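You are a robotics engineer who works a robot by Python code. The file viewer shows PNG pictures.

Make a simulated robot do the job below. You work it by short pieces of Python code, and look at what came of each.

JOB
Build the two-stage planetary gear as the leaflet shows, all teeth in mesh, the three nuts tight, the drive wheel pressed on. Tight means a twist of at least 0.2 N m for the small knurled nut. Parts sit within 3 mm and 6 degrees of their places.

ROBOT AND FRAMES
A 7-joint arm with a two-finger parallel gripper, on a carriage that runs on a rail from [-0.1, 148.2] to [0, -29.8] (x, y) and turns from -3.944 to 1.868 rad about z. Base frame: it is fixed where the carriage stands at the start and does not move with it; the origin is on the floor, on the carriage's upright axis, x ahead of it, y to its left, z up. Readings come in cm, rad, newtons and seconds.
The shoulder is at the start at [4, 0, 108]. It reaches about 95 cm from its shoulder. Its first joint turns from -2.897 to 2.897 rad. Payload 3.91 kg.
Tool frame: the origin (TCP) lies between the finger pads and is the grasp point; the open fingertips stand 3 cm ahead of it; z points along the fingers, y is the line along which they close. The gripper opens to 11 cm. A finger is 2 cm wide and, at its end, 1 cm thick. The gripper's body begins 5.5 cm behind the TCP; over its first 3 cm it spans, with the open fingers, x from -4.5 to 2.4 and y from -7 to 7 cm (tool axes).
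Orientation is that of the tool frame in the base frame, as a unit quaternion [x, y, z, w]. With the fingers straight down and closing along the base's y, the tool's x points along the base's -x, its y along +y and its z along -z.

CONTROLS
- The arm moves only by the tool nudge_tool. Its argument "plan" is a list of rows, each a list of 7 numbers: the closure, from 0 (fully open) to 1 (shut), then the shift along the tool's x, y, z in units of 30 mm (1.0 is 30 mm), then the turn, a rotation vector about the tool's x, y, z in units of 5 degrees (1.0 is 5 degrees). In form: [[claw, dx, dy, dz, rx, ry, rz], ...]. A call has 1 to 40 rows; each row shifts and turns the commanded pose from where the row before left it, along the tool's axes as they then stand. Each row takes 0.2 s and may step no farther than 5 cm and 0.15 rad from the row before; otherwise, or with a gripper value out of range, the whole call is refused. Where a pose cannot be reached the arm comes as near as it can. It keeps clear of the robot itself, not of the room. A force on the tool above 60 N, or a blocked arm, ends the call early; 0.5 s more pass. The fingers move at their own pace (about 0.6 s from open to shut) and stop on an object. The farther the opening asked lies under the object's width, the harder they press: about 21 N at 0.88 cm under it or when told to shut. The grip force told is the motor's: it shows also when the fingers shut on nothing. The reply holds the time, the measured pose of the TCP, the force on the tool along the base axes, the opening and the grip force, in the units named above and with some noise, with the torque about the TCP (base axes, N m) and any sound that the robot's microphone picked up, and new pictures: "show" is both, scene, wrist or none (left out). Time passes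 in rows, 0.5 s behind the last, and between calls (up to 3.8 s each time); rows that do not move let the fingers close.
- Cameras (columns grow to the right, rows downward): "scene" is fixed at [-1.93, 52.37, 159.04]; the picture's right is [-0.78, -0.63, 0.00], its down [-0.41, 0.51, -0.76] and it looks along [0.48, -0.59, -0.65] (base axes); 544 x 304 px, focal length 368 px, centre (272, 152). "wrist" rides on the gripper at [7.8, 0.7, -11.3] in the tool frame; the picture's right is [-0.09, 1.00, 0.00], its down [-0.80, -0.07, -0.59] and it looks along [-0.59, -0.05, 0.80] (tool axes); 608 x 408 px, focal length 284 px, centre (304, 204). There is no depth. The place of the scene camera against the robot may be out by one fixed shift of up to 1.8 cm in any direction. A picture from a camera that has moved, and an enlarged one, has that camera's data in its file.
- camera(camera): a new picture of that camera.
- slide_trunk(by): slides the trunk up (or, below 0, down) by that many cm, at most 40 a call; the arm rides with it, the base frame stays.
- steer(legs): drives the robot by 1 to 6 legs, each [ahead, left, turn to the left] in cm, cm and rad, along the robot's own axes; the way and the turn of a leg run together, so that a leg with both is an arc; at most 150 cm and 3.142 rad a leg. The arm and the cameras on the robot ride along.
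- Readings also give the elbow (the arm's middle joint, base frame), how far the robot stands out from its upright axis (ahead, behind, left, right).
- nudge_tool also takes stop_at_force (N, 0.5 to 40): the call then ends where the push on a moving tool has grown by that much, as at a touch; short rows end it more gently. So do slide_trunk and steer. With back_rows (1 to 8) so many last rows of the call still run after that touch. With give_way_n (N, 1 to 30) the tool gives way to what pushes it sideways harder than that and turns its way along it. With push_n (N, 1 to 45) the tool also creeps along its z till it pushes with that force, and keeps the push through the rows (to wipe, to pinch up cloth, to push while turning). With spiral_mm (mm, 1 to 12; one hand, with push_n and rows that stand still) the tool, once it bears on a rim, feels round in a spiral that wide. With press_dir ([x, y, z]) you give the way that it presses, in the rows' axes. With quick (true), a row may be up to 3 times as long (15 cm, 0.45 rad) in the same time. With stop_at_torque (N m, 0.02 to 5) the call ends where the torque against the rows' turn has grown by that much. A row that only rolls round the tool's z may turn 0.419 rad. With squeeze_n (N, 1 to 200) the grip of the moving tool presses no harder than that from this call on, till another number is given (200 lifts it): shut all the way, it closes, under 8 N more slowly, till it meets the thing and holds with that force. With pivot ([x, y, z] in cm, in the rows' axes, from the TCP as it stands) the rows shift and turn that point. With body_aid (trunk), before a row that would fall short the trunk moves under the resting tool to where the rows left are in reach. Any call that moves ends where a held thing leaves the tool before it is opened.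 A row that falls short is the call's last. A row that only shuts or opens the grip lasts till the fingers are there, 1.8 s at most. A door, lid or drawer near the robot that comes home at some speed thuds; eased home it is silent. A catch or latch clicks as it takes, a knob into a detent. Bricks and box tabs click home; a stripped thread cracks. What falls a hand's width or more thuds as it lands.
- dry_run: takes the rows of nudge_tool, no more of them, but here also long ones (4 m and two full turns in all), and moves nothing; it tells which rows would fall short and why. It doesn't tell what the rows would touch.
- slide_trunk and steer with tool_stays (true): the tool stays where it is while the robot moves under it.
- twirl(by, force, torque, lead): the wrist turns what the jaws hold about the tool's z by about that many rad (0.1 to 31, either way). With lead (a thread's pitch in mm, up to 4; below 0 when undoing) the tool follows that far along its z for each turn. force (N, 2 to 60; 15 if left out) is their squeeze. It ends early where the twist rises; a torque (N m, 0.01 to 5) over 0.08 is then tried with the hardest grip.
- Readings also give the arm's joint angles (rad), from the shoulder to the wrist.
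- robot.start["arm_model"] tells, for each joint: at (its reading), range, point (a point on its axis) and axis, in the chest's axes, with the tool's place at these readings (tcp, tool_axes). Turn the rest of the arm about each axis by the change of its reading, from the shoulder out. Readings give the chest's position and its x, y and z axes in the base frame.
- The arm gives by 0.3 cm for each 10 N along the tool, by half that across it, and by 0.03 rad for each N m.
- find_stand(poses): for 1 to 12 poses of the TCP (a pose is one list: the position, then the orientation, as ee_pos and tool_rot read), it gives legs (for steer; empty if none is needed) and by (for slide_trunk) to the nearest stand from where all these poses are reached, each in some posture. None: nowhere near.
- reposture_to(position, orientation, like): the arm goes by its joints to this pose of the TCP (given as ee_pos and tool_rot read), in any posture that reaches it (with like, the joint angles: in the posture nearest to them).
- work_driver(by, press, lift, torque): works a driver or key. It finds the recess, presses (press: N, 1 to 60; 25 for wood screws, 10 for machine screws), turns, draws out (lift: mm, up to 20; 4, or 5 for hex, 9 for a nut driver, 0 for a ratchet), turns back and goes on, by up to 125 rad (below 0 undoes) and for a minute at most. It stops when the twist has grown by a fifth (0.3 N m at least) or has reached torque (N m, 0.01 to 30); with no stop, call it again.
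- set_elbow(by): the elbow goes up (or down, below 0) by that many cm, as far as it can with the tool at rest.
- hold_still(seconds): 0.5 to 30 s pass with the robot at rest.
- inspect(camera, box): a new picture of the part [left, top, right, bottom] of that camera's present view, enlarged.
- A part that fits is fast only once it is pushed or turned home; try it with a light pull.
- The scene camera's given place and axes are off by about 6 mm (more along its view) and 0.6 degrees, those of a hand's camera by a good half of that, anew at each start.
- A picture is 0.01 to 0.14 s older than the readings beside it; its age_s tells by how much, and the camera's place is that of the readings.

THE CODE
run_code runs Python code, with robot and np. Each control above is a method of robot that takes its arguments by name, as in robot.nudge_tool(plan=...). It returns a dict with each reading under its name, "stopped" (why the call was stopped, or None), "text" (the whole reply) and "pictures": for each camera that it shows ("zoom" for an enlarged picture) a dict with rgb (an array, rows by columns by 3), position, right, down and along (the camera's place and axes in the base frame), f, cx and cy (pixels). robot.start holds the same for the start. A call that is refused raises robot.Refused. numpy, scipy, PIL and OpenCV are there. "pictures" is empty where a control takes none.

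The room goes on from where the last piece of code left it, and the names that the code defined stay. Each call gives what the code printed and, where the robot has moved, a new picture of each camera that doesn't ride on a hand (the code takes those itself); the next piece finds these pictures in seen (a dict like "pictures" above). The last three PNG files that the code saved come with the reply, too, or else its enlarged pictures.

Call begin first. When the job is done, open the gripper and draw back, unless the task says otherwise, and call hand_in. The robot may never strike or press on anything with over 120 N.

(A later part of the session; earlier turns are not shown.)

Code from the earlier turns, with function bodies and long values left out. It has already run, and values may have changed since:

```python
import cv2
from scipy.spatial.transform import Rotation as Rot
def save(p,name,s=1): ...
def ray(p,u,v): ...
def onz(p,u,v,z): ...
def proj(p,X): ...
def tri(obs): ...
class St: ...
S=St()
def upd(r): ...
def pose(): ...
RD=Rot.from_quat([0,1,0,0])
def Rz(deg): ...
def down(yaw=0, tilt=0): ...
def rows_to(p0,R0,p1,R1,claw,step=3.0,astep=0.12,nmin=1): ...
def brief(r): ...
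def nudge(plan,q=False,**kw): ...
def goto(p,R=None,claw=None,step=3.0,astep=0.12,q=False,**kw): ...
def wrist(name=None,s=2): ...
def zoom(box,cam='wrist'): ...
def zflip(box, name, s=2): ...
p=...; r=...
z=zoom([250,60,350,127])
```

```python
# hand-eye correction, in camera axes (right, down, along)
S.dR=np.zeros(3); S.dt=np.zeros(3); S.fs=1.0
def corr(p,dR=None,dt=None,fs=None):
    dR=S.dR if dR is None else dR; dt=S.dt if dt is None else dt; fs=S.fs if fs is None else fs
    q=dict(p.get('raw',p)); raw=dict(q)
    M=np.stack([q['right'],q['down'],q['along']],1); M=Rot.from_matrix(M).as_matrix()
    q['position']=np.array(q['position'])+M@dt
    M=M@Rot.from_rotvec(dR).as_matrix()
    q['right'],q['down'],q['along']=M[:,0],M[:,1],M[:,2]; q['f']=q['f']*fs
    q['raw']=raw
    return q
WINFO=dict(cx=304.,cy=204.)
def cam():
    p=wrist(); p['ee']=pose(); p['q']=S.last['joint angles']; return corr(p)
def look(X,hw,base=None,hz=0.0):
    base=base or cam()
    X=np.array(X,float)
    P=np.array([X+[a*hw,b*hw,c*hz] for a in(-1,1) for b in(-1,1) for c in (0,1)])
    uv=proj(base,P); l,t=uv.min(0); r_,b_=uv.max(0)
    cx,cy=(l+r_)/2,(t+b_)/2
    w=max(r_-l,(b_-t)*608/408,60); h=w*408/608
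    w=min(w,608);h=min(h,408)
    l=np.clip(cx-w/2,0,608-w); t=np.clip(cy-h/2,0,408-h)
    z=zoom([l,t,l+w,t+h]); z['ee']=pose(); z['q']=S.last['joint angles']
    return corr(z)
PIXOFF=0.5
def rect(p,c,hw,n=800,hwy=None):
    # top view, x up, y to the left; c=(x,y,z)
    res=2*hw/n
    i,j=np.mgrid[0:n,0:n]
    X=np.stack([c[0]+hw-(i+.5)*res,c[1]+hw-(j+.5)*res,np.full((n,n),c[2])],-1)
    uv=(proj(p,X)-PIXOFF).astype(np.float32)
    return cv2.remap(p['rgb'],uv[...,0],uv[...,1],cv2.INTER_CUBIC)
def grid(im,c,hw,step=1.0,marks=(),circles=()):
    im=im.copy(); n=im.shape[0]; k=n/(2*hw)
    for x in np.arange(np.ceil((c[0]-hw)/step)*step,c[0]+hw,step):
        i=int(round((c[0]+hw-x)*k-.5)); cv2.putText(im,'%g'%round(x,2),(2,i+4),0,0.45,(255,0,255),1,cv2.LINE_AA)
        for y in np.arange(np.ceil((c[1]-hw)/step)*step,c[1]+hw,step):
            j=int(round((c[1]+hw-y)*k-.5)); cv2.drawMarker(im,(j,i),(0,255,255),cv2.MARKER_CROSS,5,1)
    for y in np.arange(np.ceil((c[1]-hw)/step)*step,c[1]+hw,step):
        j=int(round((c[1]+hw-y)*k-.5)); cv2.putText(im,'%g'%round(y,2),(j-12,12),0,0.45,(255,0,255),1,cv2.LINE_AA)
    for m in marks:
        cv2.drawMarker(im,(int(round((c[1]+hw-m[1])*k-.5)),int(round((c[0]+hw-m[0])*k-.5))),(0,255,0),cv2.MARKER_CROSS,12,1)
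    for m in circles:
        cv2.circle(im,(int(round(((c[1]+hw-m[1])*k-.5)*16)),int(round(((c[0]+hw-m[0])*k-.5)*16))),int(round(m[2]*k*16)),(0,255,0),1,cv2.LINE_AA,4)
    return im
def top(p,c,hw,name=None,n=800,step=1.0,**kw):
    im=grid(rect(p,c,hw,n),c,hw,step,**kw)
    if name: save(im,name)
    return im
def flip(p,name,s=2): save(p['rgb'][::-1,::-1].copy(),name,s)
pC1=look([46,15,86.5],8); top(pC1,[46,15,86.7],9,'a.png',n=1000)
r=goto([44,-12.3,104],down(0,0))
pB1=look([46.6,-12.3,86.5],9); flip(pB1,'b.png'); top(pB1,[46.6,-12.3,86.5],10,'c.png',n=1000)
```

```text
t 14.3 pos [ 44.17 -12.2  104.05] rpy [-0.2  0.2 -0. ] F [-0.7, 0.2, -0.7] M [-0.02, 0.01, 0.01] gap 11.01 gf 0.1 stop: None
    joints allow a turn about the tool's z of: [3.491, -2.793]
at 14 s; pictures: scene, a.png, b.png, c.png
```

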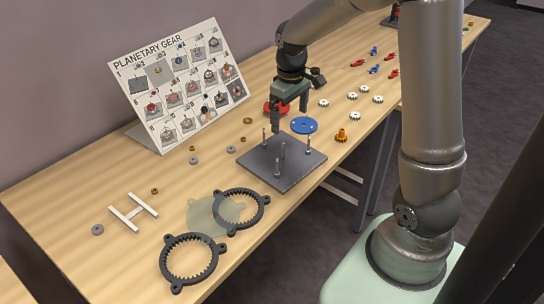

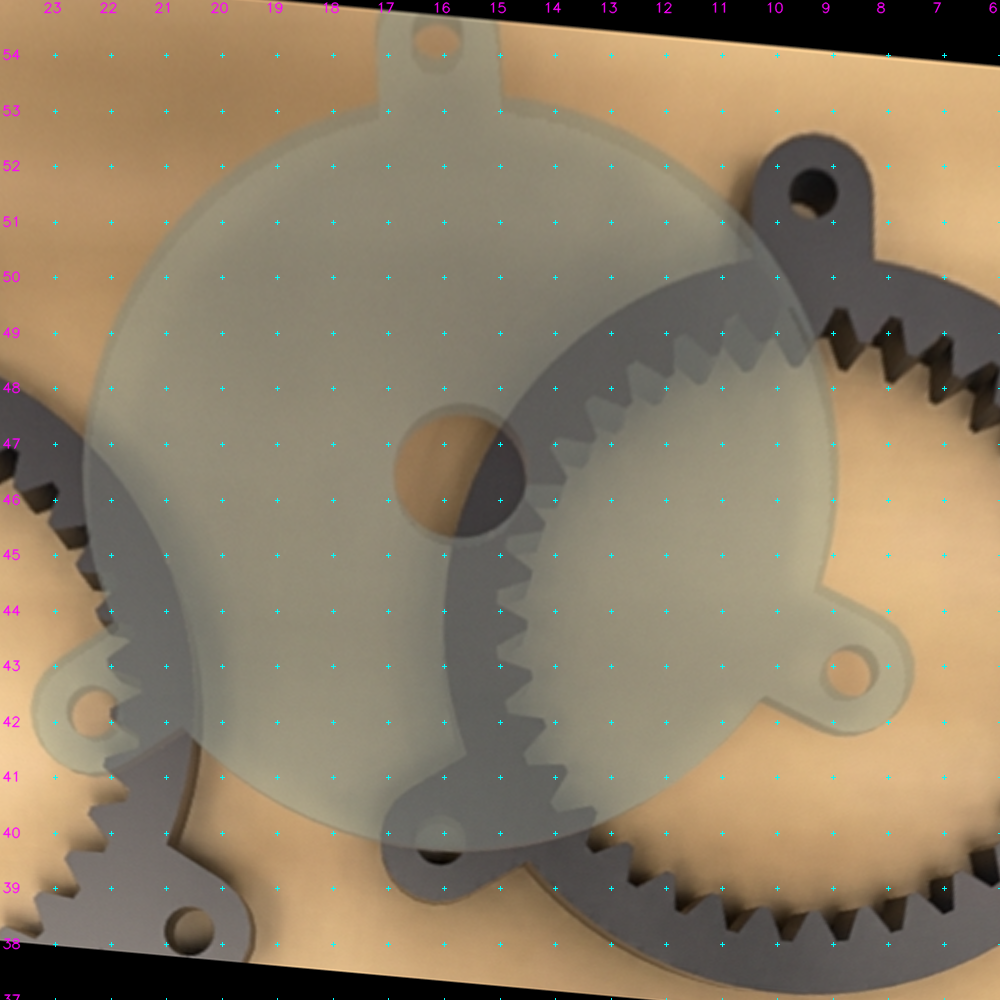

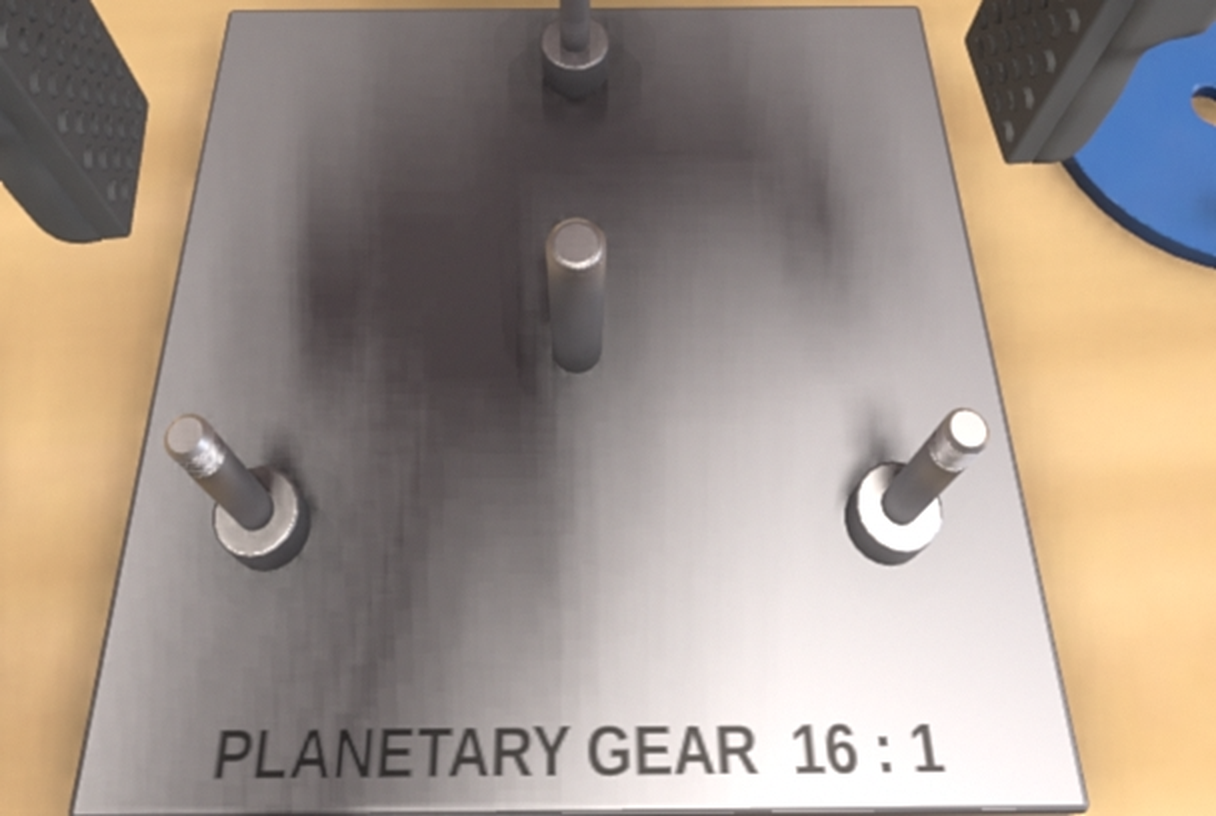

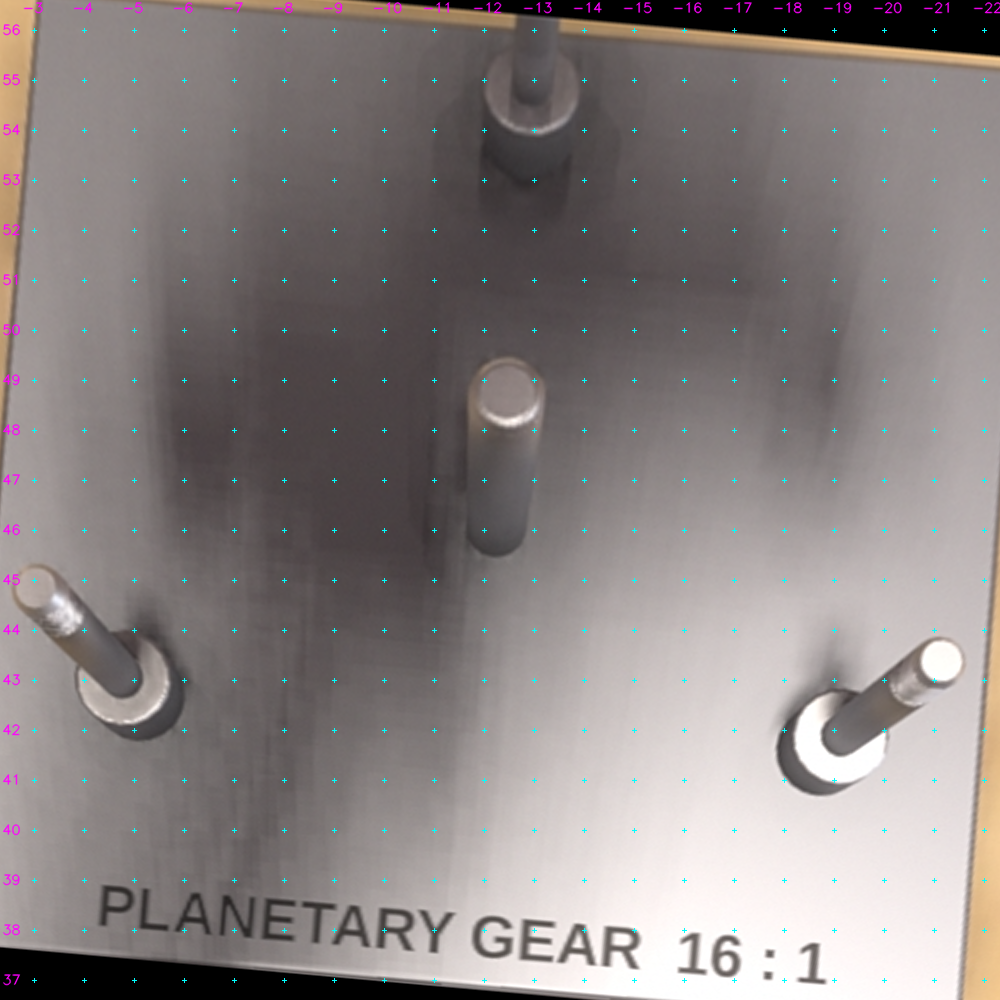

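```python
CAL=[]
T=np.array([38.0,-11.6,86.5])
def viewpose(T,yaw,h,ax=0,ay=0,tilt=0,roll=0):
    R=down(yaw,tilt)*Rot.from_euler('x',roll,degrees=True)
    return T-R.apply([ax,ay,h]),R
specs=[(0,15,0,0,0,0),(0,15,4,0,0,0),(0,22,-3,0,0,0),(35,16,0,0,0,0),(70,17,0,0,0,0),(95,17,0,0,0,0),(0,18,0,0,22,0),(0,18,0,0,-20,0),(0,18,0,0,0,20),(0,18,0,0,0,-20),(-35,16,0,0,0,0),(-70,17,0,0,0,0),(-95,17,0,0,0,0),(0,16,2,0,0,0)]
for sp in specs:
    P,R=viewpose(T,*sp)
    d=robot.dry_run(plan=rows_to(*pose(),P,R,0))['text']
    if 'every row' not in d: print(sp,d); continue
    r=goto(P,R,q=True)
    r=upd(robot.hold_still(seconds=0.5))
    b=cam(); 
    z=look(T+[3,0,0],9,base=b)
    CAL.append((sp,b,z))
    pe,Re=pose()
    M=Rot.from_matrix(np.stack([b['right'],b['down'],b['along']],1))
    print(sp,'err',np.round(pe-P,2),np.round(np.degrees((Re*R.inv()).as_rotvec()),2),'cam in tool',np.round(Re.inv().apply(b['position']-pe),3),np.round((Re.inv()*M).as_rotvec(),4))
ims=[rect(z,[41,-12,86.5],9,300) for sp,b,z in CAL]
while len(ims)%5: ims.append(ims[0]*0)
save(np.vstack([np.hstack(ims[i:i+5]) for i in range(0,len(ims),5)]),'a.png')
```

```text
(0, 15, 0, 0, 0, 0) err [-0.24  0.01 -0.13] [ 0.11 -0.23  0.  ] cam in tool [  7.825   0.653 -11.3  ] [-0.4835 -0.5263  1.5978]
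(0, 15, 4, 0, 0, 0) err [0.08 0.12 0.09] [ 0.11 -0.23  0.  ] cam in tool [  7.935   0.522 -11.251] [-0.484  -0.5272  1.5969]
(0, 22, -3, 0, 0, 0) err [ 0.04 -0.09 -0.07] [-0.23  0.    0.  ] cam in tool [  7.96    0.534 -11.452] [-0.4821 -0.5244  1.5977]
(35, 16, 0, 0, 0, 0) err [ 0.01 -0.08  0.01] [ 0.25 -0.04  0.17] cam in tool [  7.928   0.766 -11.342] [-0.4809 -0.5268  1.5965]
(70, 17, 0, 0, 0, 0) err [ 0.02 -0.08 -0.04] [-0.07  0.09  0.21] cam in tool [  7.953   0.739 -11.296] [-0.4806 -0.5242  1.6014]
(95, 17, 0, 0, 0, 0) err [-0.11  0.02  0.01] [-0.17  0.15 -0.22] cam in tool [  7.816   0.655 -11.337] [-0.4814 -0.526   1.5946]
(0, 18, 0, 0, 22, 0) err [0.06 0.05 0.14] [ 0.09 -0.1  -0.13] cam in tool [  7.809   0.574 -11.378] [-0.4811 -0.5259  1.596 ]
(0, 18, 0, 0, -20, 0) err [ 0.28 -0.13 -0.11] [0.   0.77 0.  ] cam in tool [  7.774   0.74  -11.448] [-0.4807 -0.5266  1.5965]
(0, 18, 0, 0, 0, 20) err [0.09 0.27 0.02] [-0.04  0.02  0.11] cam in tool [  7.875   0.563 -11.198] [-0.4828 -0.5265  1.5954]
(0, 18, 0, 0, 0, -20) err [-0.07 -0.24  0.09] [ 0.04 -0.13  0.09] cam in tool [  7.86    0.627 -11.255] [-0.4801 -0.5249  1.5958]
(-35, 16, 0, 0, 0, 0) err [0.07 0.2  0.01] [0.18 0.18 0.2 ] cam in tool [  7.602   0.641 -11.376] [-0.4807 -0.5243  1.5944]
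(-70, 17, 0, 0, 0, 0) err [ 0.1  -0.13 -0.14] [ 0.   0.  -0.3] cam in tool [  7.926   0.469 -11.39 ] [-0.4841 -0.5293  1.5949]
(-95, 17, 0, 0, 0, 0) err [-0.17  0.04  0.2 ] [0.   0.   0.06] cam in tool [  7.887   0.673 -11.26 ] [-0.4832 -0.5261  1.5943]
(0, 16, 2, 0, 0, 0) err [ 0.08 -0.07 -0.07] [-0.11  0.    0.11] cam in tool [  7.959   0.624 -11.171] [-0.4832 -0.5246  1.5998]
at 44 s; pictures: scene, a.png
```

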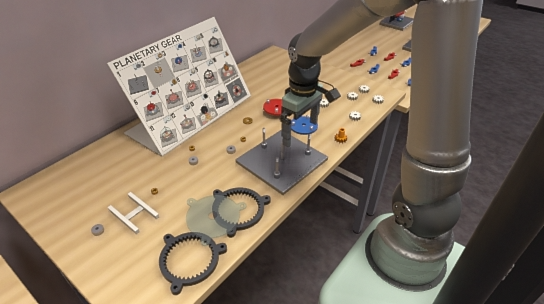

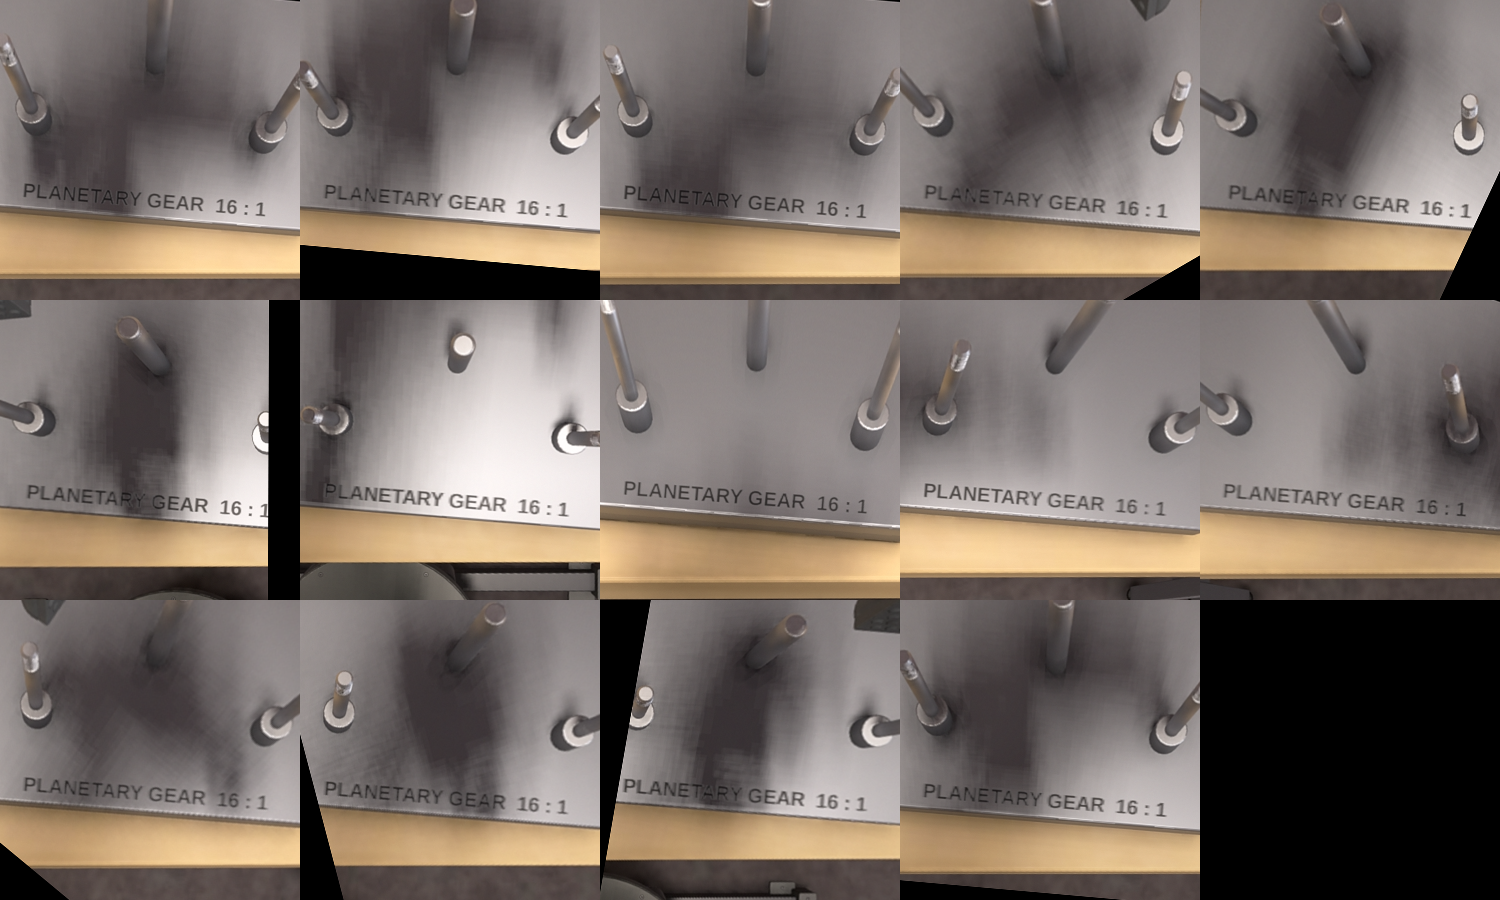

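```python
from scipy.optimize import least_squares
def hp(im):
    g=np.log(cv2.cvtColor(im,cv2.COLOR_RGB2GRAY).astype(np.float32)+8)
    return cv2.GaussianBlur(g,(0,0),1.2)-cv2.GaussianBlur(g,(0,0),6)
def match(ref,cref,p,c,hw=1.0,sw=0.6,k=60):
    a=hp(rect(ref,cref,hw+0.3,int(2*(hw+0.3)*k))); m=int(0.3*k); a=a[m:-m,m:-m]
    b=hp(rect(p,c,hw+sw,int(round(2*(hw+sw)*k))))
    s=cv2.matchTemplate(b,a,cv2.TM_CCOEFF_NORMED)
    i,j=np.unravel_index(s.argmax(),s.shape)
    if not(0<i<s.shape[0]-1 and 0<j<s.shape[1]-1): return None,0
    di=0.5*(s[i-1,j]-s[i+1,j])/(s[i-1,j]-2*s[i,j]+s[i+1,j]); dj=0.5*(s[i,j-1]-s[i,j+1])/(s[i,j-1]-2*s[i,j]+s[i,j+1])
    X=np.array([c[0]-(i+di-(s.shape[0]-1)/2)/k,c[1]-(j+dj-(s.shape[1]-1)/2)/k,c[2]])
    return X,s[i,j]
feat=[np.array([38.35,-5.3,86.5]),np.array([38.1,-8.5,86.5]),np.array([37.7,-13.2,86.5]),np.array([37.4,-17.2,86.5])]
ref=CAL[7][2]
def collect(feat,zz):
    obs=[]
    for vi,(sp,b,z) in enumerate(CAL):
        for fi,f in enumerate(feat):
            f=f.copy(); f[2]=zz
            X,s=match(corr(ref),f,corr(z),f,hw=0.8)
            if X is not None and s>0.6: obs.append((vi,fi,proj(corr(z),X),s))
    return obs
def fit(obs,free_f=False):
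    def res(x):
        out=[]
        cs={}
        for vi,fi,uv,s in obs:
            if vi not in cs: cs[vi]=corr(CAL[vi][2],x[:3],x[3:6],1+x[6]*free_f)
            p=cs[vi]; X=np.array([x[8+2*fi],x[9+2*fi],x[7]])
            out+=list((proj(p,X)-uv)/p['f']*np.linalg.norm(X-p['position']))
        return np.array(out+[x[6]*1e-3])
    x0=np.r_[np.zeros(7),86.5,np.concatenate([f[:2] for f in feat])]
    s=least_squares(res,x0)
    J=s.jac; sd=np.sqrt(np.diag(np.linalg.inv(J.T@J)))*s.fun.std()
    return s,sd
obs=collect(feat,86.5); print(len(obs))
for ff in (0,1):
    s,sd=fit(obs,ff); print(np.round(s.x[:8],4),np.round(sd[:8],4),'rms cm',s.fun.std())
s,sd=fit(obs,0)
for o,e in zip(obs,s.fun[:-1].reshape(-1,2)): print(o[0],o[1],round(float(o[3]),2),np.round(e,3))
```

```text
46
[-1.73000e-02  2.60000e-03  2.52000e-02 -5.03900e-01 -6.71300e-01
  6.09300e-01  0.00000e+00  8.65978e+01] [5.00000e-03 4.40000e-03 9.90000e-03 1.48300e-01 2.00400e-01 2.20200e-01
 7.47827e+01 5.31000e-02] rms cm 0.07478274825471527
[-1.56000e-02  3.00000e-03  2.52000e-02 -5.13000e-01 -6.42200e-01
  5.27100e-01  5.30000e-03  8.65964e+01] [0.009  0.0046 0.0099 0.1538 0.239  0.4247 0.0233 0.0535] rms cm 0.07476169419467084
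0 0 0.88 [0.017 0.072]
0 1 0.86 [0.01  0.087]
0 2 0.88 [0.004 0.1  ]
0 3 0.83 [-0.009  0.11 ]
1 0 0.68 [0.02  0.036]
1 1 0.7 [0.001 0.037]
1 2 0.7 [-0.016  0.037]
2 0 0.88 [-0.044  0.057]
2 1 0.86 [-0.022  0.071]
2 2 0.92 [0.017 0.078]
2 3 0.9 [0.046 0.087]
3 0 0.76 [-0.012  0.002]
3 1 0.77 [-0.012  0.021]
3 2 0.8 [-0.003  0.048]
3 3 0.72 [-0.004  0.058]
4 1 0.62 [0.062 0.084]
4 2 0.65 [0.079 0.114]
5 1 0.62 [ 0.007 -0.066]
5 2 0.67 [ 0.022 -0.047]
6 1 0.61 [ 0.045 -0.032]
6 2 0.64 [ 0.067 -0.027]
7 0 1.0 [-0.019 -0.144]
7 1 1.0 [-0.009 -0.13 ]
7 2 1.0 [ 0.006 -0.109]
7 3 1.0 [ 0.008 -0.09 ]
8 0 0.89 [-0.024  0.005]
8 1 0.91 [-0.047 -0.011]
8 2 0.86 [-0.076 -0.044]
8 3 0.8 [-0.116 -0.078]
9 0 0.78 [ 0.004 -0.014]
9 1 0.8 [0.014 0.009]
9 2 0.79 [0.043 0.036]
9 3 0.71 [0.064 0.047]
10 0 0.81 [-0.098 -0.2  ]
10 1 0.82 [-0.115 -0.183]
10 2 0.83 [-0.128 -0.188]
10 3 0.75 [-0.146 -0.202]
11 0 0.67 [0.154 0.041]
11 1 0.73 [0.129 0.059]
11 2 0.71 [0.106 0.031]
11 3 0.6 [ 0.086 -0.014]
12 2 0.63 [0.008 0.137]
13 0 0.72 [-0.009  0.015]
13 1 0.75 [-0.024  0.028]
13 2 0.79 [-0.032  0.041]
13 3 0.65 [-0.056  0.037]
at 44 s; pictures: none, as the robot has not moved
```

```python
AM=robot.start['arm_model']
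def fk(q,chest=(0.04,-0.05,107.96)):
    R=Rot.identity(); t=np.zeros(3)
    for a0,pt,ax,a in zip(AM['at'],AM['point'],AM['axis'],q):
        ax=np.array(ax)/np.linalg.norm(ax); Ri=Rot.from_rotvec(ax*(a-a0)); pt=np.array(pt)
        t=t+R.apply(pt-Ri.apply(pt)); R=R*Ri
    return t+R.apply(AM['tcp'])+chest, R*Rot.from_matrix(np.array(AM['tool_axes']).T)
for sp,b,z in CAL:
    pf,Rf=fk(b['q']); pe,Re=b['ee']
    M=Rot.from_matrix(np.stack([b['right'],b['down'],b['along']],1))
    print(np.round(pe-pf,2),np.round((Re*Rf.inv()).as_rotvec(),4),'| cam',np.round(Rf.inv().apply(b['position']-pf),2),np.round((Rf.inv()*M).as_rotvec(),4))
# repeatability
b0=cam(); z0=zoom([230,70,380,170]); 
g0=hp(z0['rgb'])
def imshift(z):
    (dx,dy),_=cv2.phaseCorrelate(g0,hp(z['rgb']),cv2.createHanningWindow(g0.shape[::-1],cv2.CV_32F))
    return np.round(np.array([dx,dy])/z['f']*np.linalg.norm(T-z['position']),3)
for mv in [(0,0,0),(0,0,0),(0,.1,0),(0,.1,0),(0,-.2,0),(0,3,0),(0,-3,0),(0,0,-3),(0,0,3),(0.05,0,0),(-0.05,0,0),(3,0,0),(-3,0,0)]:
    r=nudge([[0,mv[0]/3,mv[1]/3,mv[2]/3,0,0,0]],q=True)
    z=zoom([230,70,380,170])
    print(mv,r['ee_pos'],z['position'],r['joint angles'],imshift(z))
```

```text
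[-0.15  0.07 -0.07] [-0.0001  0.0028 -0.0009] | cam [  7.94   0.73 -11.26] [-0.4809 -0.5246  1.5992]
[-0.06  0.1   0.05] [ 0.      0.0016 -0.0027] | cam [  7.98   0.64 -11.31] [-0.4821 -0.5269  1.5998]
[-0.15  0.14 -0.12] [0.0001 0.0035 0.0002] | cam [  8.07   0.67 -11.37] [-0.4793 -0.5216  1.5981]
[-0.03  0.02 -0.02] [ 0.0008  0.0013 -0.0014] | cam [  7.93   0.79 -11.32] [-0.4812 -0.5256  1.5984]
[-0.   -0.04  0.05] [ 0.0002 -0.0033  0.0018] | cam [  8.01   0.75 -11.33] [-0.4797 -0.5269  1.5985]
[-0.17 -0.03  0.02] [-0.0006 -0.0003 -0.0003] | cam [  7.83   0.84 -11.36] [-0.4806 -0.5258  1.5949]
[-0.09  0.12  0.02] [ 0.001  -0.0004 -0.0006] | cam [  7.91   0.69 -11.36] [-0.4822 -0.5253  1.5965]
[-0.1  -0.03 -0.07] [-0.0007  0.0001 -0.0018] | cam [  7.89   0.73 -11.41] [-0.4794 -0.528   1.5975]
[-0.07  0.2  -0.05] [-0.      0.0009 -0.0008] | cam [  7.94   0.77 -11.23] [-0.4818 -0.5258  1.5961]
[-0.11 -0.01  0.02] [ 0.0002  0.0016 -0.0038] | cam [  7.97   0.66 -11.28] [-0.4793 -0.526   1.5998]
[-0.02  0.13 -0.01] [ 0.0002 -0.0009 -0.0009] | cam [  7.7    0.74 -11.36] [-0.4816 -0.5246  1.5954]
[ 0.08  0.06 -0.1 ] [ 0.0024  0.     -0.0006] | cam [  7.93   0.56 -11.31] [-0.4828 -0.5272  1.5961]
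[-0.08  0.02  0.05] [ 0.0028 -0.0012 -0.0024] | cam [  7.86   0.6  -11.34] [-0.4811 -0.5239  1.5973]
[0.01 0.08 0.1 ] [-0.0022  0.0011  0.0017] | cam [  7.94   0.72 -11.28] [-0.481  -0.525   1.5976]
(0, 0, 0) [40.08, -11.67, 102.44] [ 32.12 -11.04 113.6 ] [0.428, 0.147, 0.122, 2.189, -0.024, 0.806, -0.291] [0.013 0.   ]
(0, 0, 0) [40.08, -11.67, 102.44] [ 32.12 -11.04 113.61] [0.428, 0.147, 0.122, 2.189, -0.024, 0.806, -0.291] [ 0.015 -0.003]
(0, 0.1, 0) [40.09, -11.57, 102.26] [ 32.12 -10.84 113.69] [0.424, 0.145, 0.122, 2.19, -0.024, 0.806, -0.288] [-0.141 -0.008]
(0, 0.1, 0) [39.94, -11.51, 102.22] [ 32.07 -10.71 113.79] [0.424, 0.143, 0.124, 2.192, -0.024, 0.805, -0.286] [-0.218  0.078]
(0, -0.2, 0) [40.1, -11.57, 102.37] [ 32.01 -10.98 113.66] [0.426, 0.145, 0.122, 2.19, -0.024, 0.806, -0.291] [-0.041  0.03 ]
(0, 3, 0) [40.0, -8.65, 102.32] [ 32.17  -7.94 113.57] [0.375, 0.129, 0.15, 2.213, -0.028, 0.801, -0.208] [-3.346  0.287]
(0, -3, 0) [40.03, -11.68, 102.25] [ 32.11 -10.91 113.67] [0.422, 0.147, 0.117, 2.189, -0.019, 0.808, -0.295] [-0.069 -0.04 ]
(0, 0, -3) [39.93, -11.6, 105.51] [ 32.09 -10.89 116.59] [0.422, 0.094, 0.115, 2.152, -0.014, 0.894, -0.3] [-0.628 -1.222]
(0, 0, 3) [39.96, -11.45, 102.48] [ 32.07 -10.87 113.85] [0.417, 0.143, 0.113, 2.19, -0.023, 0.808, -0.291] [-0.087  0.062]
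(0.05, 0, 0) [39.97, -11.45, 102.48] [ 32.08 -10.87 113.85] [0.417, 0.143, 0.113, 2.19, -0.021, 0.808, -0.291] [-0.092  0.033]
(-0.05, 0, 0) [40.01, -11.5, 102.43] [ 32.11 -10.92 113.8 ] [0.419, 0.145, 0.113, 2.19, -0.023, 0.806, -0.291] [-0.024 -0.004]
(3, 0, 0) [37.05, -11.59, 102.33] [ 29.22 -10.91 113.57] [0.438, 0.079, 0.101, 2.274, -0.01, 0.785, -0.33] [0.273 3.321]
(-3, 0, 0) [39.98, -11.72, 102.38] [ 31.99 -10.9  113.64] [0.478, 0.148, 0.178, 2.19, -0.037, 0.806, -0.279] [0.048 0.138]
at 50 s; pictures: scene, 143_zoom.png, 145_zoom.png, 147_zoom.png
```

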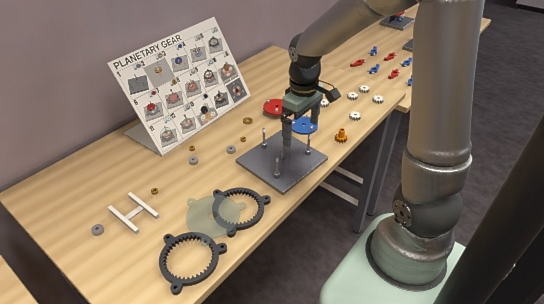

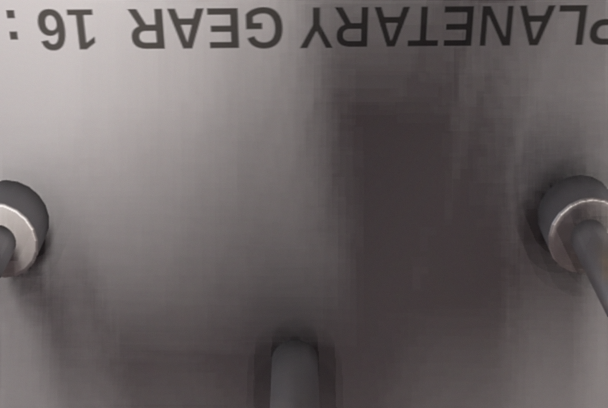

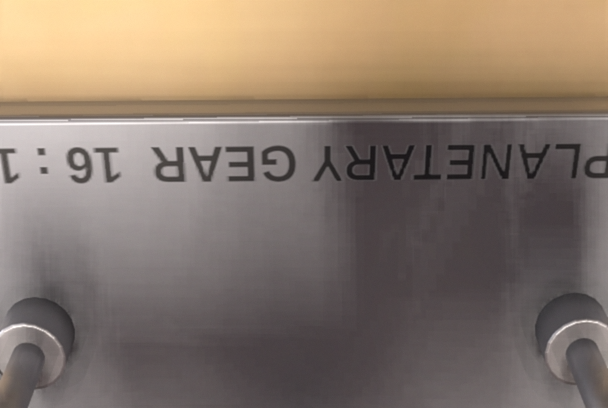

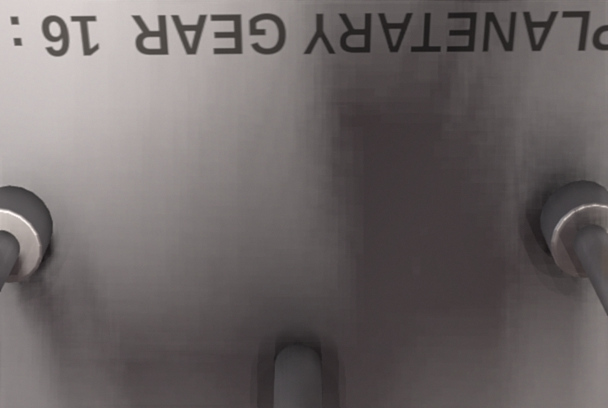

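```python
# nominal camera in tool frame from the given data
CT=np.mean([b['ee'][1].inv().apply(b['raw']['position']-b['ee'][0]) for sp,b,z in CAL],0)
CR=Rot.concatenate([b['ee'][1].inv()*Rot.from_matrix(np.stack([b['raw'][k] for k in('right','down','along')],1)) for sp,b,z in CAL]).mean()
print(CT,CR.as_matrix())
def intool(p):
    q=dict(p.get('raw',p)); M=CR.as_matrix()
    q['position']=CT.copy(); q['right'],q['down'],q['along']=M[:,0],M[:,1],M[:,2]
    return corr(q)
r=goto([38,-45,108],down(0,0))
FI=[]
def fingerpics():
    b=intool(cam()); g=S.last['finger_gap']; out=[]
    for sgn in(-1,1):
        c=proj(b,[0,sgn*g/2,1.5])
        z=zoom([c[0]-51,c[1]-34,c[0]+51,c[1]+34]); 
        FI.append((g,sgn,z))
        zt=intool(z); im=cv2.resize(z['rgb'],None,fx=1.2,fy=1.2)
        im=(255*(im/255.)**0.6).astype(np.uint8)
        P=np.array([[1,sgn*g/2,-2],[1,sgn*g/2,3],[-1,sgn*g/2,3],[-1,sgn*g/2,-2]])
        uv=proj(zt,P)*1.2
        cv2.polylines(im,[np.round(uv).astype(np.int32)],False,(0,255,0),1)
        out.append(im)
    return np.hstack(out)
a=fingerpics()
nudge([[0.6,0,0,0,0,0,0]]*3); b_=fingerpics()
nudge([[0.9,0,0,0,0,0,0]]*3); c_=fingerpics()
save(np.vstack([a,b_,c_]),'a.png')
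```

```text
[  7.86492334   0.62707794 -11.31817716] [[-8.75500817e-02 -8.01011297e-01 -5.92212702e-01]
 [ 9.96160101e-01 -7.05131336e-02 -5.18936549e-02]
 [-1.91369616e-04 -5.94481959e-01  8.04108925e-01]]
t 53.3 pos [ 38.13 -44.75 107.94] rpy [0.  0.  0.1] F [-0.6, 0.3, 0.7] M [-0.03, 0.01, 0.06] gap 11.01 gf 0.2 stop: None
    joints allow a turn about the tool's z of: [4.538, -2.793]
t 54.4 pos [ 38.12 -44.77 107.94] rpy [-0.1  0.   0.1] F [0.1, -0.1, 0.4] M [-0.02, 0.01, -0.01] gap 4.42 gf 0.0 stop: None
    mean force: [0.01, -0.09, 0.05] | joints allow a turn about the tool's z of: [4.538, -2.793]
t 55.8 pos [ 38.12 -44.78 107.93] rpy [-0.1  0.   0.1] F [0.2, 0.6, -0.8] M [0.02, -0.02, -0.01] gap 1.1 gf 0.2 stop: None
    mean force: [0.01, -0.14, 0.03] | joints allow a turn about the tool's z of: [4.538, -2.793]
at 56 s; pictures: scene, a.png
```

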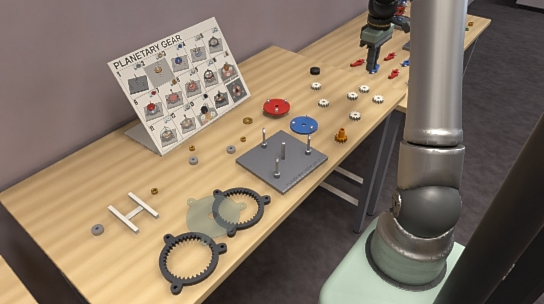

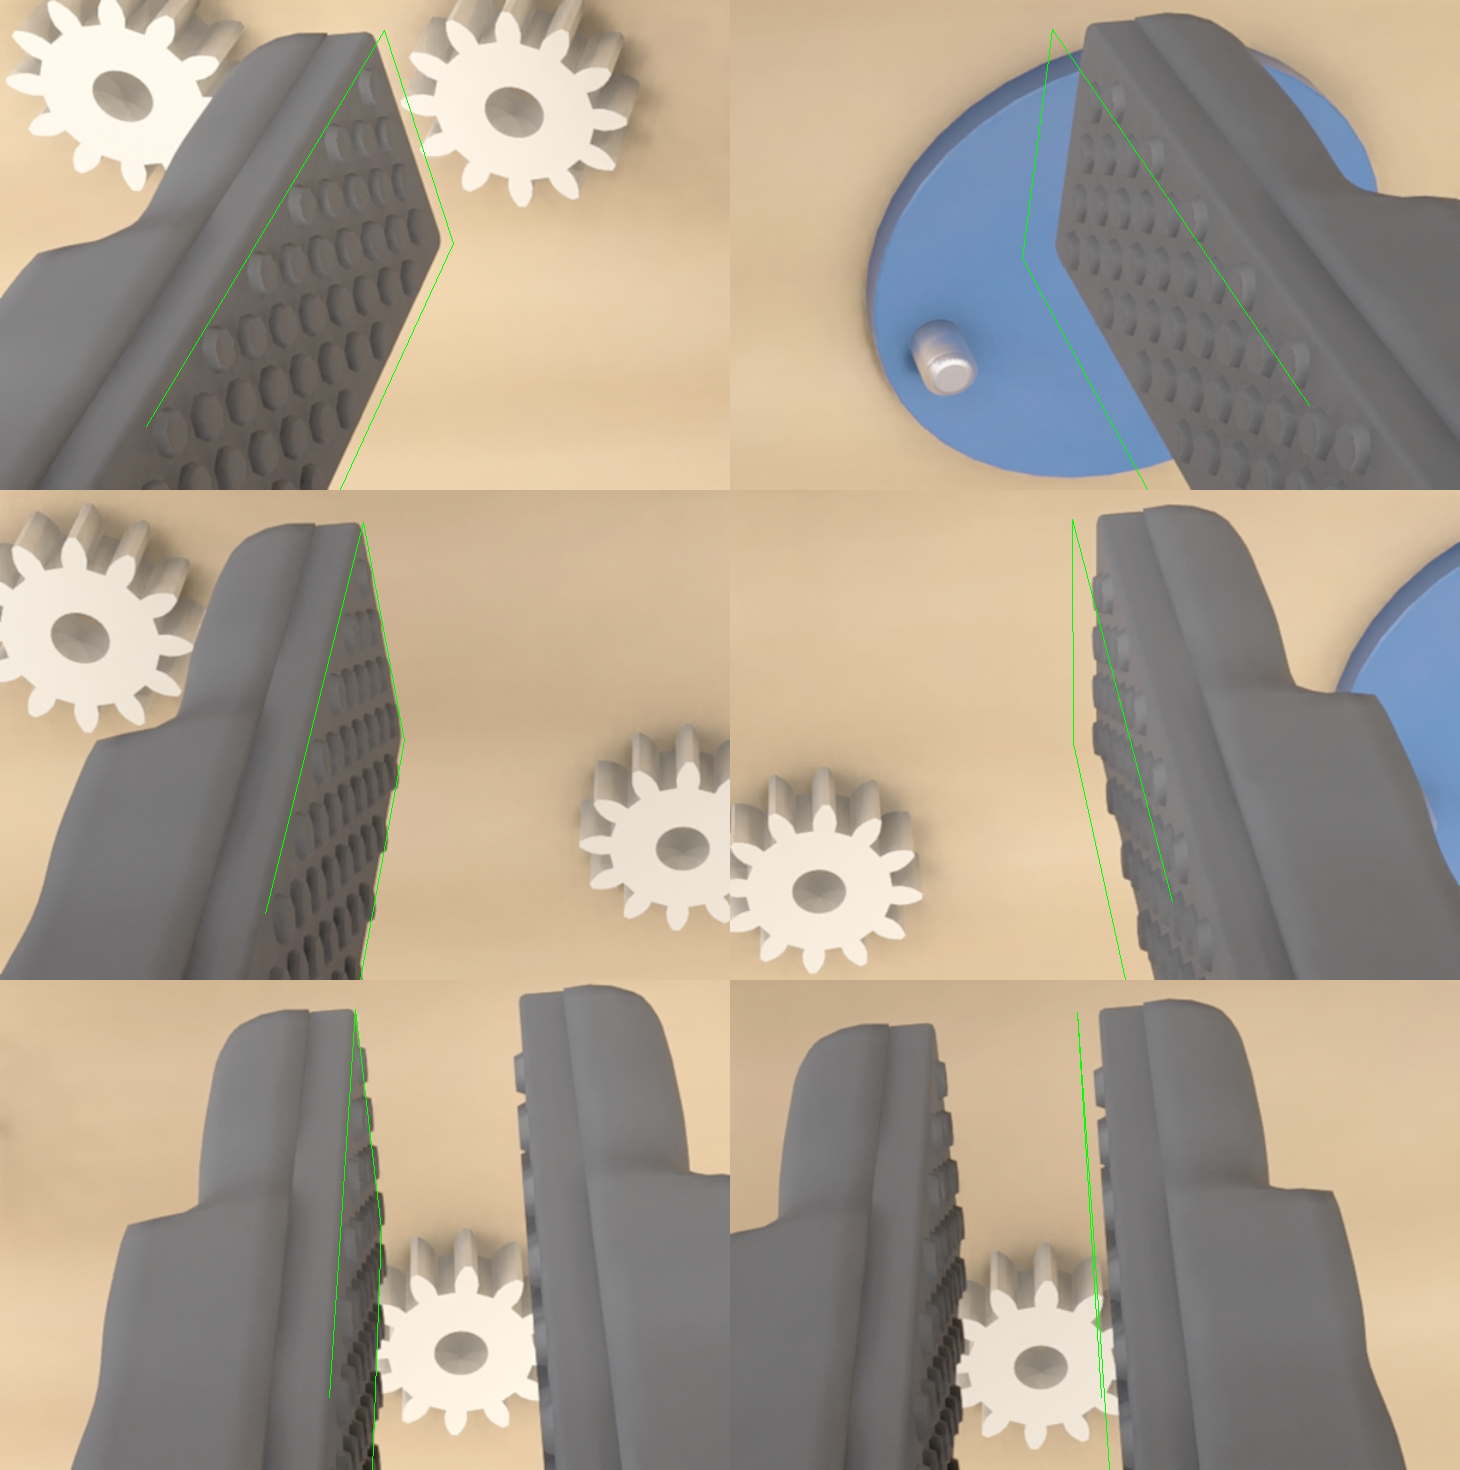

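```python
def tl(k,x,y): return np.array([(x+.5-730*(k%2))/1.2,(y+.5-490*(k//2))/1.2])
fobs=[(0,-1,1,tl(0,373,32)),(0,-1,-1,tl(0,442,241)),(1,1,1,tl(1,1088,24)),(1,1,-1,tl(1,1055,250)),
      (2,-1,1,tl(2,361,522)),(3,1,1,tl(3,1098,515)),(4,-1,1,tl(4,354,1009)),(4,1,1,tl(4,519,994)),(5,-1,1,tl(5,934,1023)),(5,1,1,tl(5,1099,1009))]
lobs=[(0,-1,tl(0,329,489)),(1,1,tl(1,1190,489))]
def intool2(p,dR,dt):
    q=dict(p.get('raw',p)); M=CR.as_matrix()
    q['position']=CT.copy(); q['right'],q['down'],q['along']=M[:,0],M[:,1],M[:,2]
    return corr(q,dR,dt,1.0)
def campose(p,pe,Re):
    # camera from a tool pose
    q=dict(p.get('raw',p)); M=(Re*CR).as_matrix()
    q['position']=pe+Re.apply(CT); q['right'],q['down'],q['along']=M[:,0],M[:,1],M[:,2]
    return q
FKB=np.mean([b['ee'][0]-fk(b['q'])[0] for sp,b,z in CAL],0)
def fused(p):
    raw=p.get('raw',p)
    Rc=Rot.from_matrix(np.stack([raw[k] for k in('right','down','along')],1))*CR.inv()
    pc=raw['position']-Rc.apply(CT)
    pf,Rf=fk(raw['q']); pe,Re=raw['ee']
    return (pc+pe+2*(pf+FKB))/4, Rot.concatenate([Rc,Re,Rf,Rf]).mean()
def res(x,mode):
    dR,dt=x[:3],x[3:6]; e,w,zt=x[6:9]; out=[]
    for k,sg,sx,uv in fobs:
        p=intool2(FI[k][2],dR,dt); g=FI[k][0]
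        out+=list((proj(p,[sx*w,sg*(g/2+e),zt])-uv)/1.5)
    for k,sg,uv in lobs:
        p=intool2(FI[k][2],dR,dt); g=FI[k][0]
        a,b=proj(p,[[-w,sg*(g/2+e),zt],[-w,sg*(g/2+e),0]]); d=(b-a)/np.linalg.norm(b-a)
        out.append((d[0]*(uv-a)[1]-d[1]*(uv-a)[0])/1.5)
    out+=list(dR/0.006)+list(dt/0.3)+[(e-0.05)/0.1,(w-1)/0.05,(zt-3)/0.05]
    cs={}
    for vi,fi,uv,s in obs:
        if vi not in cs:
            z=CAL[vi][2]
            if mode=='cam': q=z['raw']
            elif mode=='ee': q=campose(z,*z['ee'])
            elif mode=='fk': pf,Rf=fk(z['q']); q=campose(z,pf+FKB,Rf)
            else: q=campose(z,*fused(z))
            cs[vi]=corr(q,dR,dt,1.0)
        p=cs[vi]; X=np.array([x[10+2*fi],x[11+2*fi],x[9]])
        out+=list((proj(p,X)-uv)/p['f']*np.linalg.norm(X-p['position'])/0.14)
    return np.array(out)
x0=np.r_[np.zeros(6),0.05,1,3,86.5,np.concatenate([f[:2] for f in feat])]
for mode in('cam','ee','fk','fused'):
    s=least_squares(res,x0,args=(mode,)); sd=np.sqrt(np.diag(np.linalg.inv(s.jac.T@s.jac)))
    print(mode,np.round(s.x[:10],4),'rms',s.fun[31:].std()*0.14)
print(np.round(sd[:10],4)); print(np.round(s.fun[:31],1))
```

```text
cam [-2.30000e-03 -4.70000e-03  1.30000e-03 -1.36000e-02 -5.47000e-02
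  2.87500e-01  7.46000e-02  9.69300e-01  2.99920e+00  8.66291e+01] rms 0.08514097911178937
ee [-3.30000e-03 -2.70000e-03  1.70000e-03 -4.63000e-02 -6.43000e-02
  2.80600e-01  7.40000e-02  9.68900e-01  2.98900e+00  8.64959e+01] rms 0.06207001157754714
fk [-1.20000e-03 -5.00000e-04  2.00000e-03 -8.39000e-02 -3.53000e-02
  2.88200e-01  7.36000e-02  9.69200e-01  2.99460e+00  8.66964e+01] rms 0.03448541089008236
fused [-2.00000e-03 -2.10000e-03  1.70000e-03 -5.68000e-02 -4.75000e-02
  2.86200e-01  7.40000e-02  9.69200e-01  2.99440e+00  8.66291e+01] rms 0.030063476981559104
[0.0023 0.002  0.0009 0.0335 0.0514 0.048  0.007  0.0055 0.0482 0.0887]
[ 0.1 -0.3  0.7  0.1 -0.3 -0.1  0.2  0.2 -0.8  0.1  0.2  0.1  0.3 -0.3
  0.   0.5  0.2 -0.1 -0.   0.1 -0.4  0.1 -0.3 -0.3  0.3 -0.2 -0.2  1.
  0.2 -0.6 -0.1]
at 56 s; pictures: none, as the robot has not moved
```

```python
def fkr(r):
    p,R=fk(r['joint angles'],(0,0,0)); C=Rot.from_matrix(np.array(r['chest axes']).T)
    return C.apply(p)+np.array(r['chest position'])+FKB, C*R
def fuse3(pc,Rc,pe,Re,pf,Rf):
    w=[.12,.22,.66]
    return w[0]*pc+w[1]*pe+w[2]*pf, Rot.concatenate([Rc,Re,Rf]).mean(w)
def fused(p):
    raw=p.get('raw',p)
    Rc=Rot.from_matrix(np.stack([raw[k] for k in('right','down','along')],1))*CR.inv()
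    pc=raw['position']-Rc.apply(CT)
    pf,Rf=fk(raw['q']); return fuse3(pc,Rc,*raw['ee'],pf+FKB,Rf)
s=least_squares(res,x0,args=('fused',)); print(np.round(s.x[:10],4),s.fun[31:].std()*0.14)
S.dR=s.x[:3].copy(); S.dt=s.x[3:6].copy()
def est(r=None):
    r=r or S.last
    pf,Rf=fkr(r); pe,Re=np.array(r['ee_pos']),Rot.from_quat(r['tool_rot'])
    return .25*pe+.75*pf, Rot.concatenate([Re,Rf]).mean([.25,.75])
def finish(p):
    Rc=Rot.from_matrix(np.stack([p[k] for k in('right','down','along')],1))*CR.inv()
    pc=p['position']-Rc.apply(CT)
    tp=fuse3(pc,Rc,*pose(),*fkr(S.last))
    q=corr(campose(p,*tp)); q['tool']=tp; q['gap']=S.last['finger_gap']
    return q
def cam(): return finish(wrist())
def nomcam(tp=None):
    tp=tp or est()
    return corr(campose(dict(f=283.8,cx=304.,cy=204.),*tp))
def look(X,hw,hz=0.0):
    base=nomcam()
    X=np.array(X,float)
    P=np.array([X+[a*hw,b*hw,c*hz] for a in(-1,1) for b in(-1,1) for c in (0,1)])
    uv=proj(base,P); l,t=uv.min(0); r_,b_=uv.max(0)
    cx,cy=(l+r_)/2,(t+b_)/2
    w=max(r_-l,(b_-t)*608/408,90); h=w*408/608
    w=min(w,608);h=min(h,408)
    l=np.clip(cx-w/2,0,608-w); t=np.clip(cy-h/2,0,408-h)
    return finish(zoom([l,t,l+w,t+h]))
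# commanded pose bookkeeping
S.cmd=est()
def nudge(plan,q=False,**kw):
    r=upd(robot.nudge_tool(plan=plan,**kw))
    S.claw=plan[-1][0]
    p,R=S.cmd
    for row in plan:
        p=p+R.apply(np.array(row[1:4])*3); R=R*Rot.from_rotvec(np.radians(np.array(row[4:7])*5))
    S.cmd=(p,R)
    if r['stopped'] or any(k in kw for k in('push_n','give_way_n','pivot')) or 'short' in r['text']: S.cmd=est()
    if not q or r['stopped']: brief(r)
    return r
def brief(r):
    p,R=est(r)
    e=(R*RD.inv()).as_euler('xyz',degrees=True)
    print('t',r['t'],'pos',np.round(p,2),'rpy',np.round(e,1),'F',r.get('mean force',r['ft_force']),'M',r['moment'],'gap',r['finger_gap'],'gf',r['gripper_force'],'stop:',r['stopped'])
    known=('t:','ee_pos','tool_rot','ft_force','moment','finger_gap','gripper_force','joint angles','elbow','trunk travel','robot x','stands out','chest ','mean force','joints allow')
    ex=[l for l in r['text'].split('\n') if not l.startswith(known)]
    if ex: print('   ',' | '.join(ex))
def goto(p,R=None,claw=None,step=3.0,astep=0.12,q=False,settle=1,**kw):
    p0,R0=S.cmd
    if R is None: R=R0
    if claw is None: claw=S.claw
    rows=rows_to(p0,R0,p,R,claw,step,astep)+[[claw,0,0,0,0,0,0]]*settle
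    while rows:
        r=nudge(rows[:40],q=q,**kw); rows=rows[40:]
        if r['stopped']: break
    return r
def G(gap): return float(np.clip(1-gap/11.01,0,1))
def grip(gap,n=3,q=False,**kw): return nudge([[G(gap),0,0,0,0,0,0]]*n,q=q,**kw)
grip(11.01)
V={}
r=goto([46,-50,104],down(0,0)); print(np.round(est()[0]-S.cmd[0],2))
V['g1']=look([48,-52,86.5],13); top(V['g1'],[48,-52,86.8],13,'a.png',n=1000,step=2)
r=goto([48,-32,102],down(0,0)); print(np.round(est()[0]-S.cmd[0],2))
V['blue1']=look([51.5,-31,86.2],6); flip(V['blue1'],'b.png')
V['sun1']=look([40,-33,86.2],3)
r=goto([58,-31,102],down(0,0)); print(np.round(est()[0]-S.cmd[0],2))
V['red1']=look([64,-31.8,87],6); flip(V['red1'],'c.png')
V['blue2']=look([51.5,-31,86.2],6)
```

```text
[-1.80000e-03 -1.50000e-03  1.80000e-03 -6.71000e-02 -4.41000e-02
  2.86500e-01  7.38000e-02  9.69200e-01  2.99390e+00  8.66439e+01] 0.026114208095588225
t 57.2 pos [ 37.96 -44.83 107.9 ] rpy [ 0. -0.  0.] F [0.01, 0.12, 0.12] M [-0.01, 0.03, 0.0] gap 11.01 gf 0.1 stop: None
t 58.5 pos [ 46.04 -49.94 103.98] rpy [0.1 0.  0.2] F [0.6, -0.1, -0.1] M [-0.04, -0.01, -0.01] gap 11.01 gf 0.0 stop: None
[ 0.04  0.06 -0.02]
t 60.6 pos [ 48.05 -32.03 102.04] rpy [ 0.  -0.1  0.1] F [-0.1, 0.2, 0.3] M [0.03, 0.0, 0.0] gap 11.01 gf 0.0 stop: None
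[ 0.05 -0.03  0.04]
t 61.8 pos [ 58.03 -31.08 101.86] rpy [0.1 0.  0.1] F [-0.6, 0.3, 0.2] M [-0.01, 0.04, 0.02] gap 11.01 gf 0.2 stop: None
[ 0.03 -0.08 -0.14]
at 62 s; pictures: scene, a.png, b.png, c.png
```

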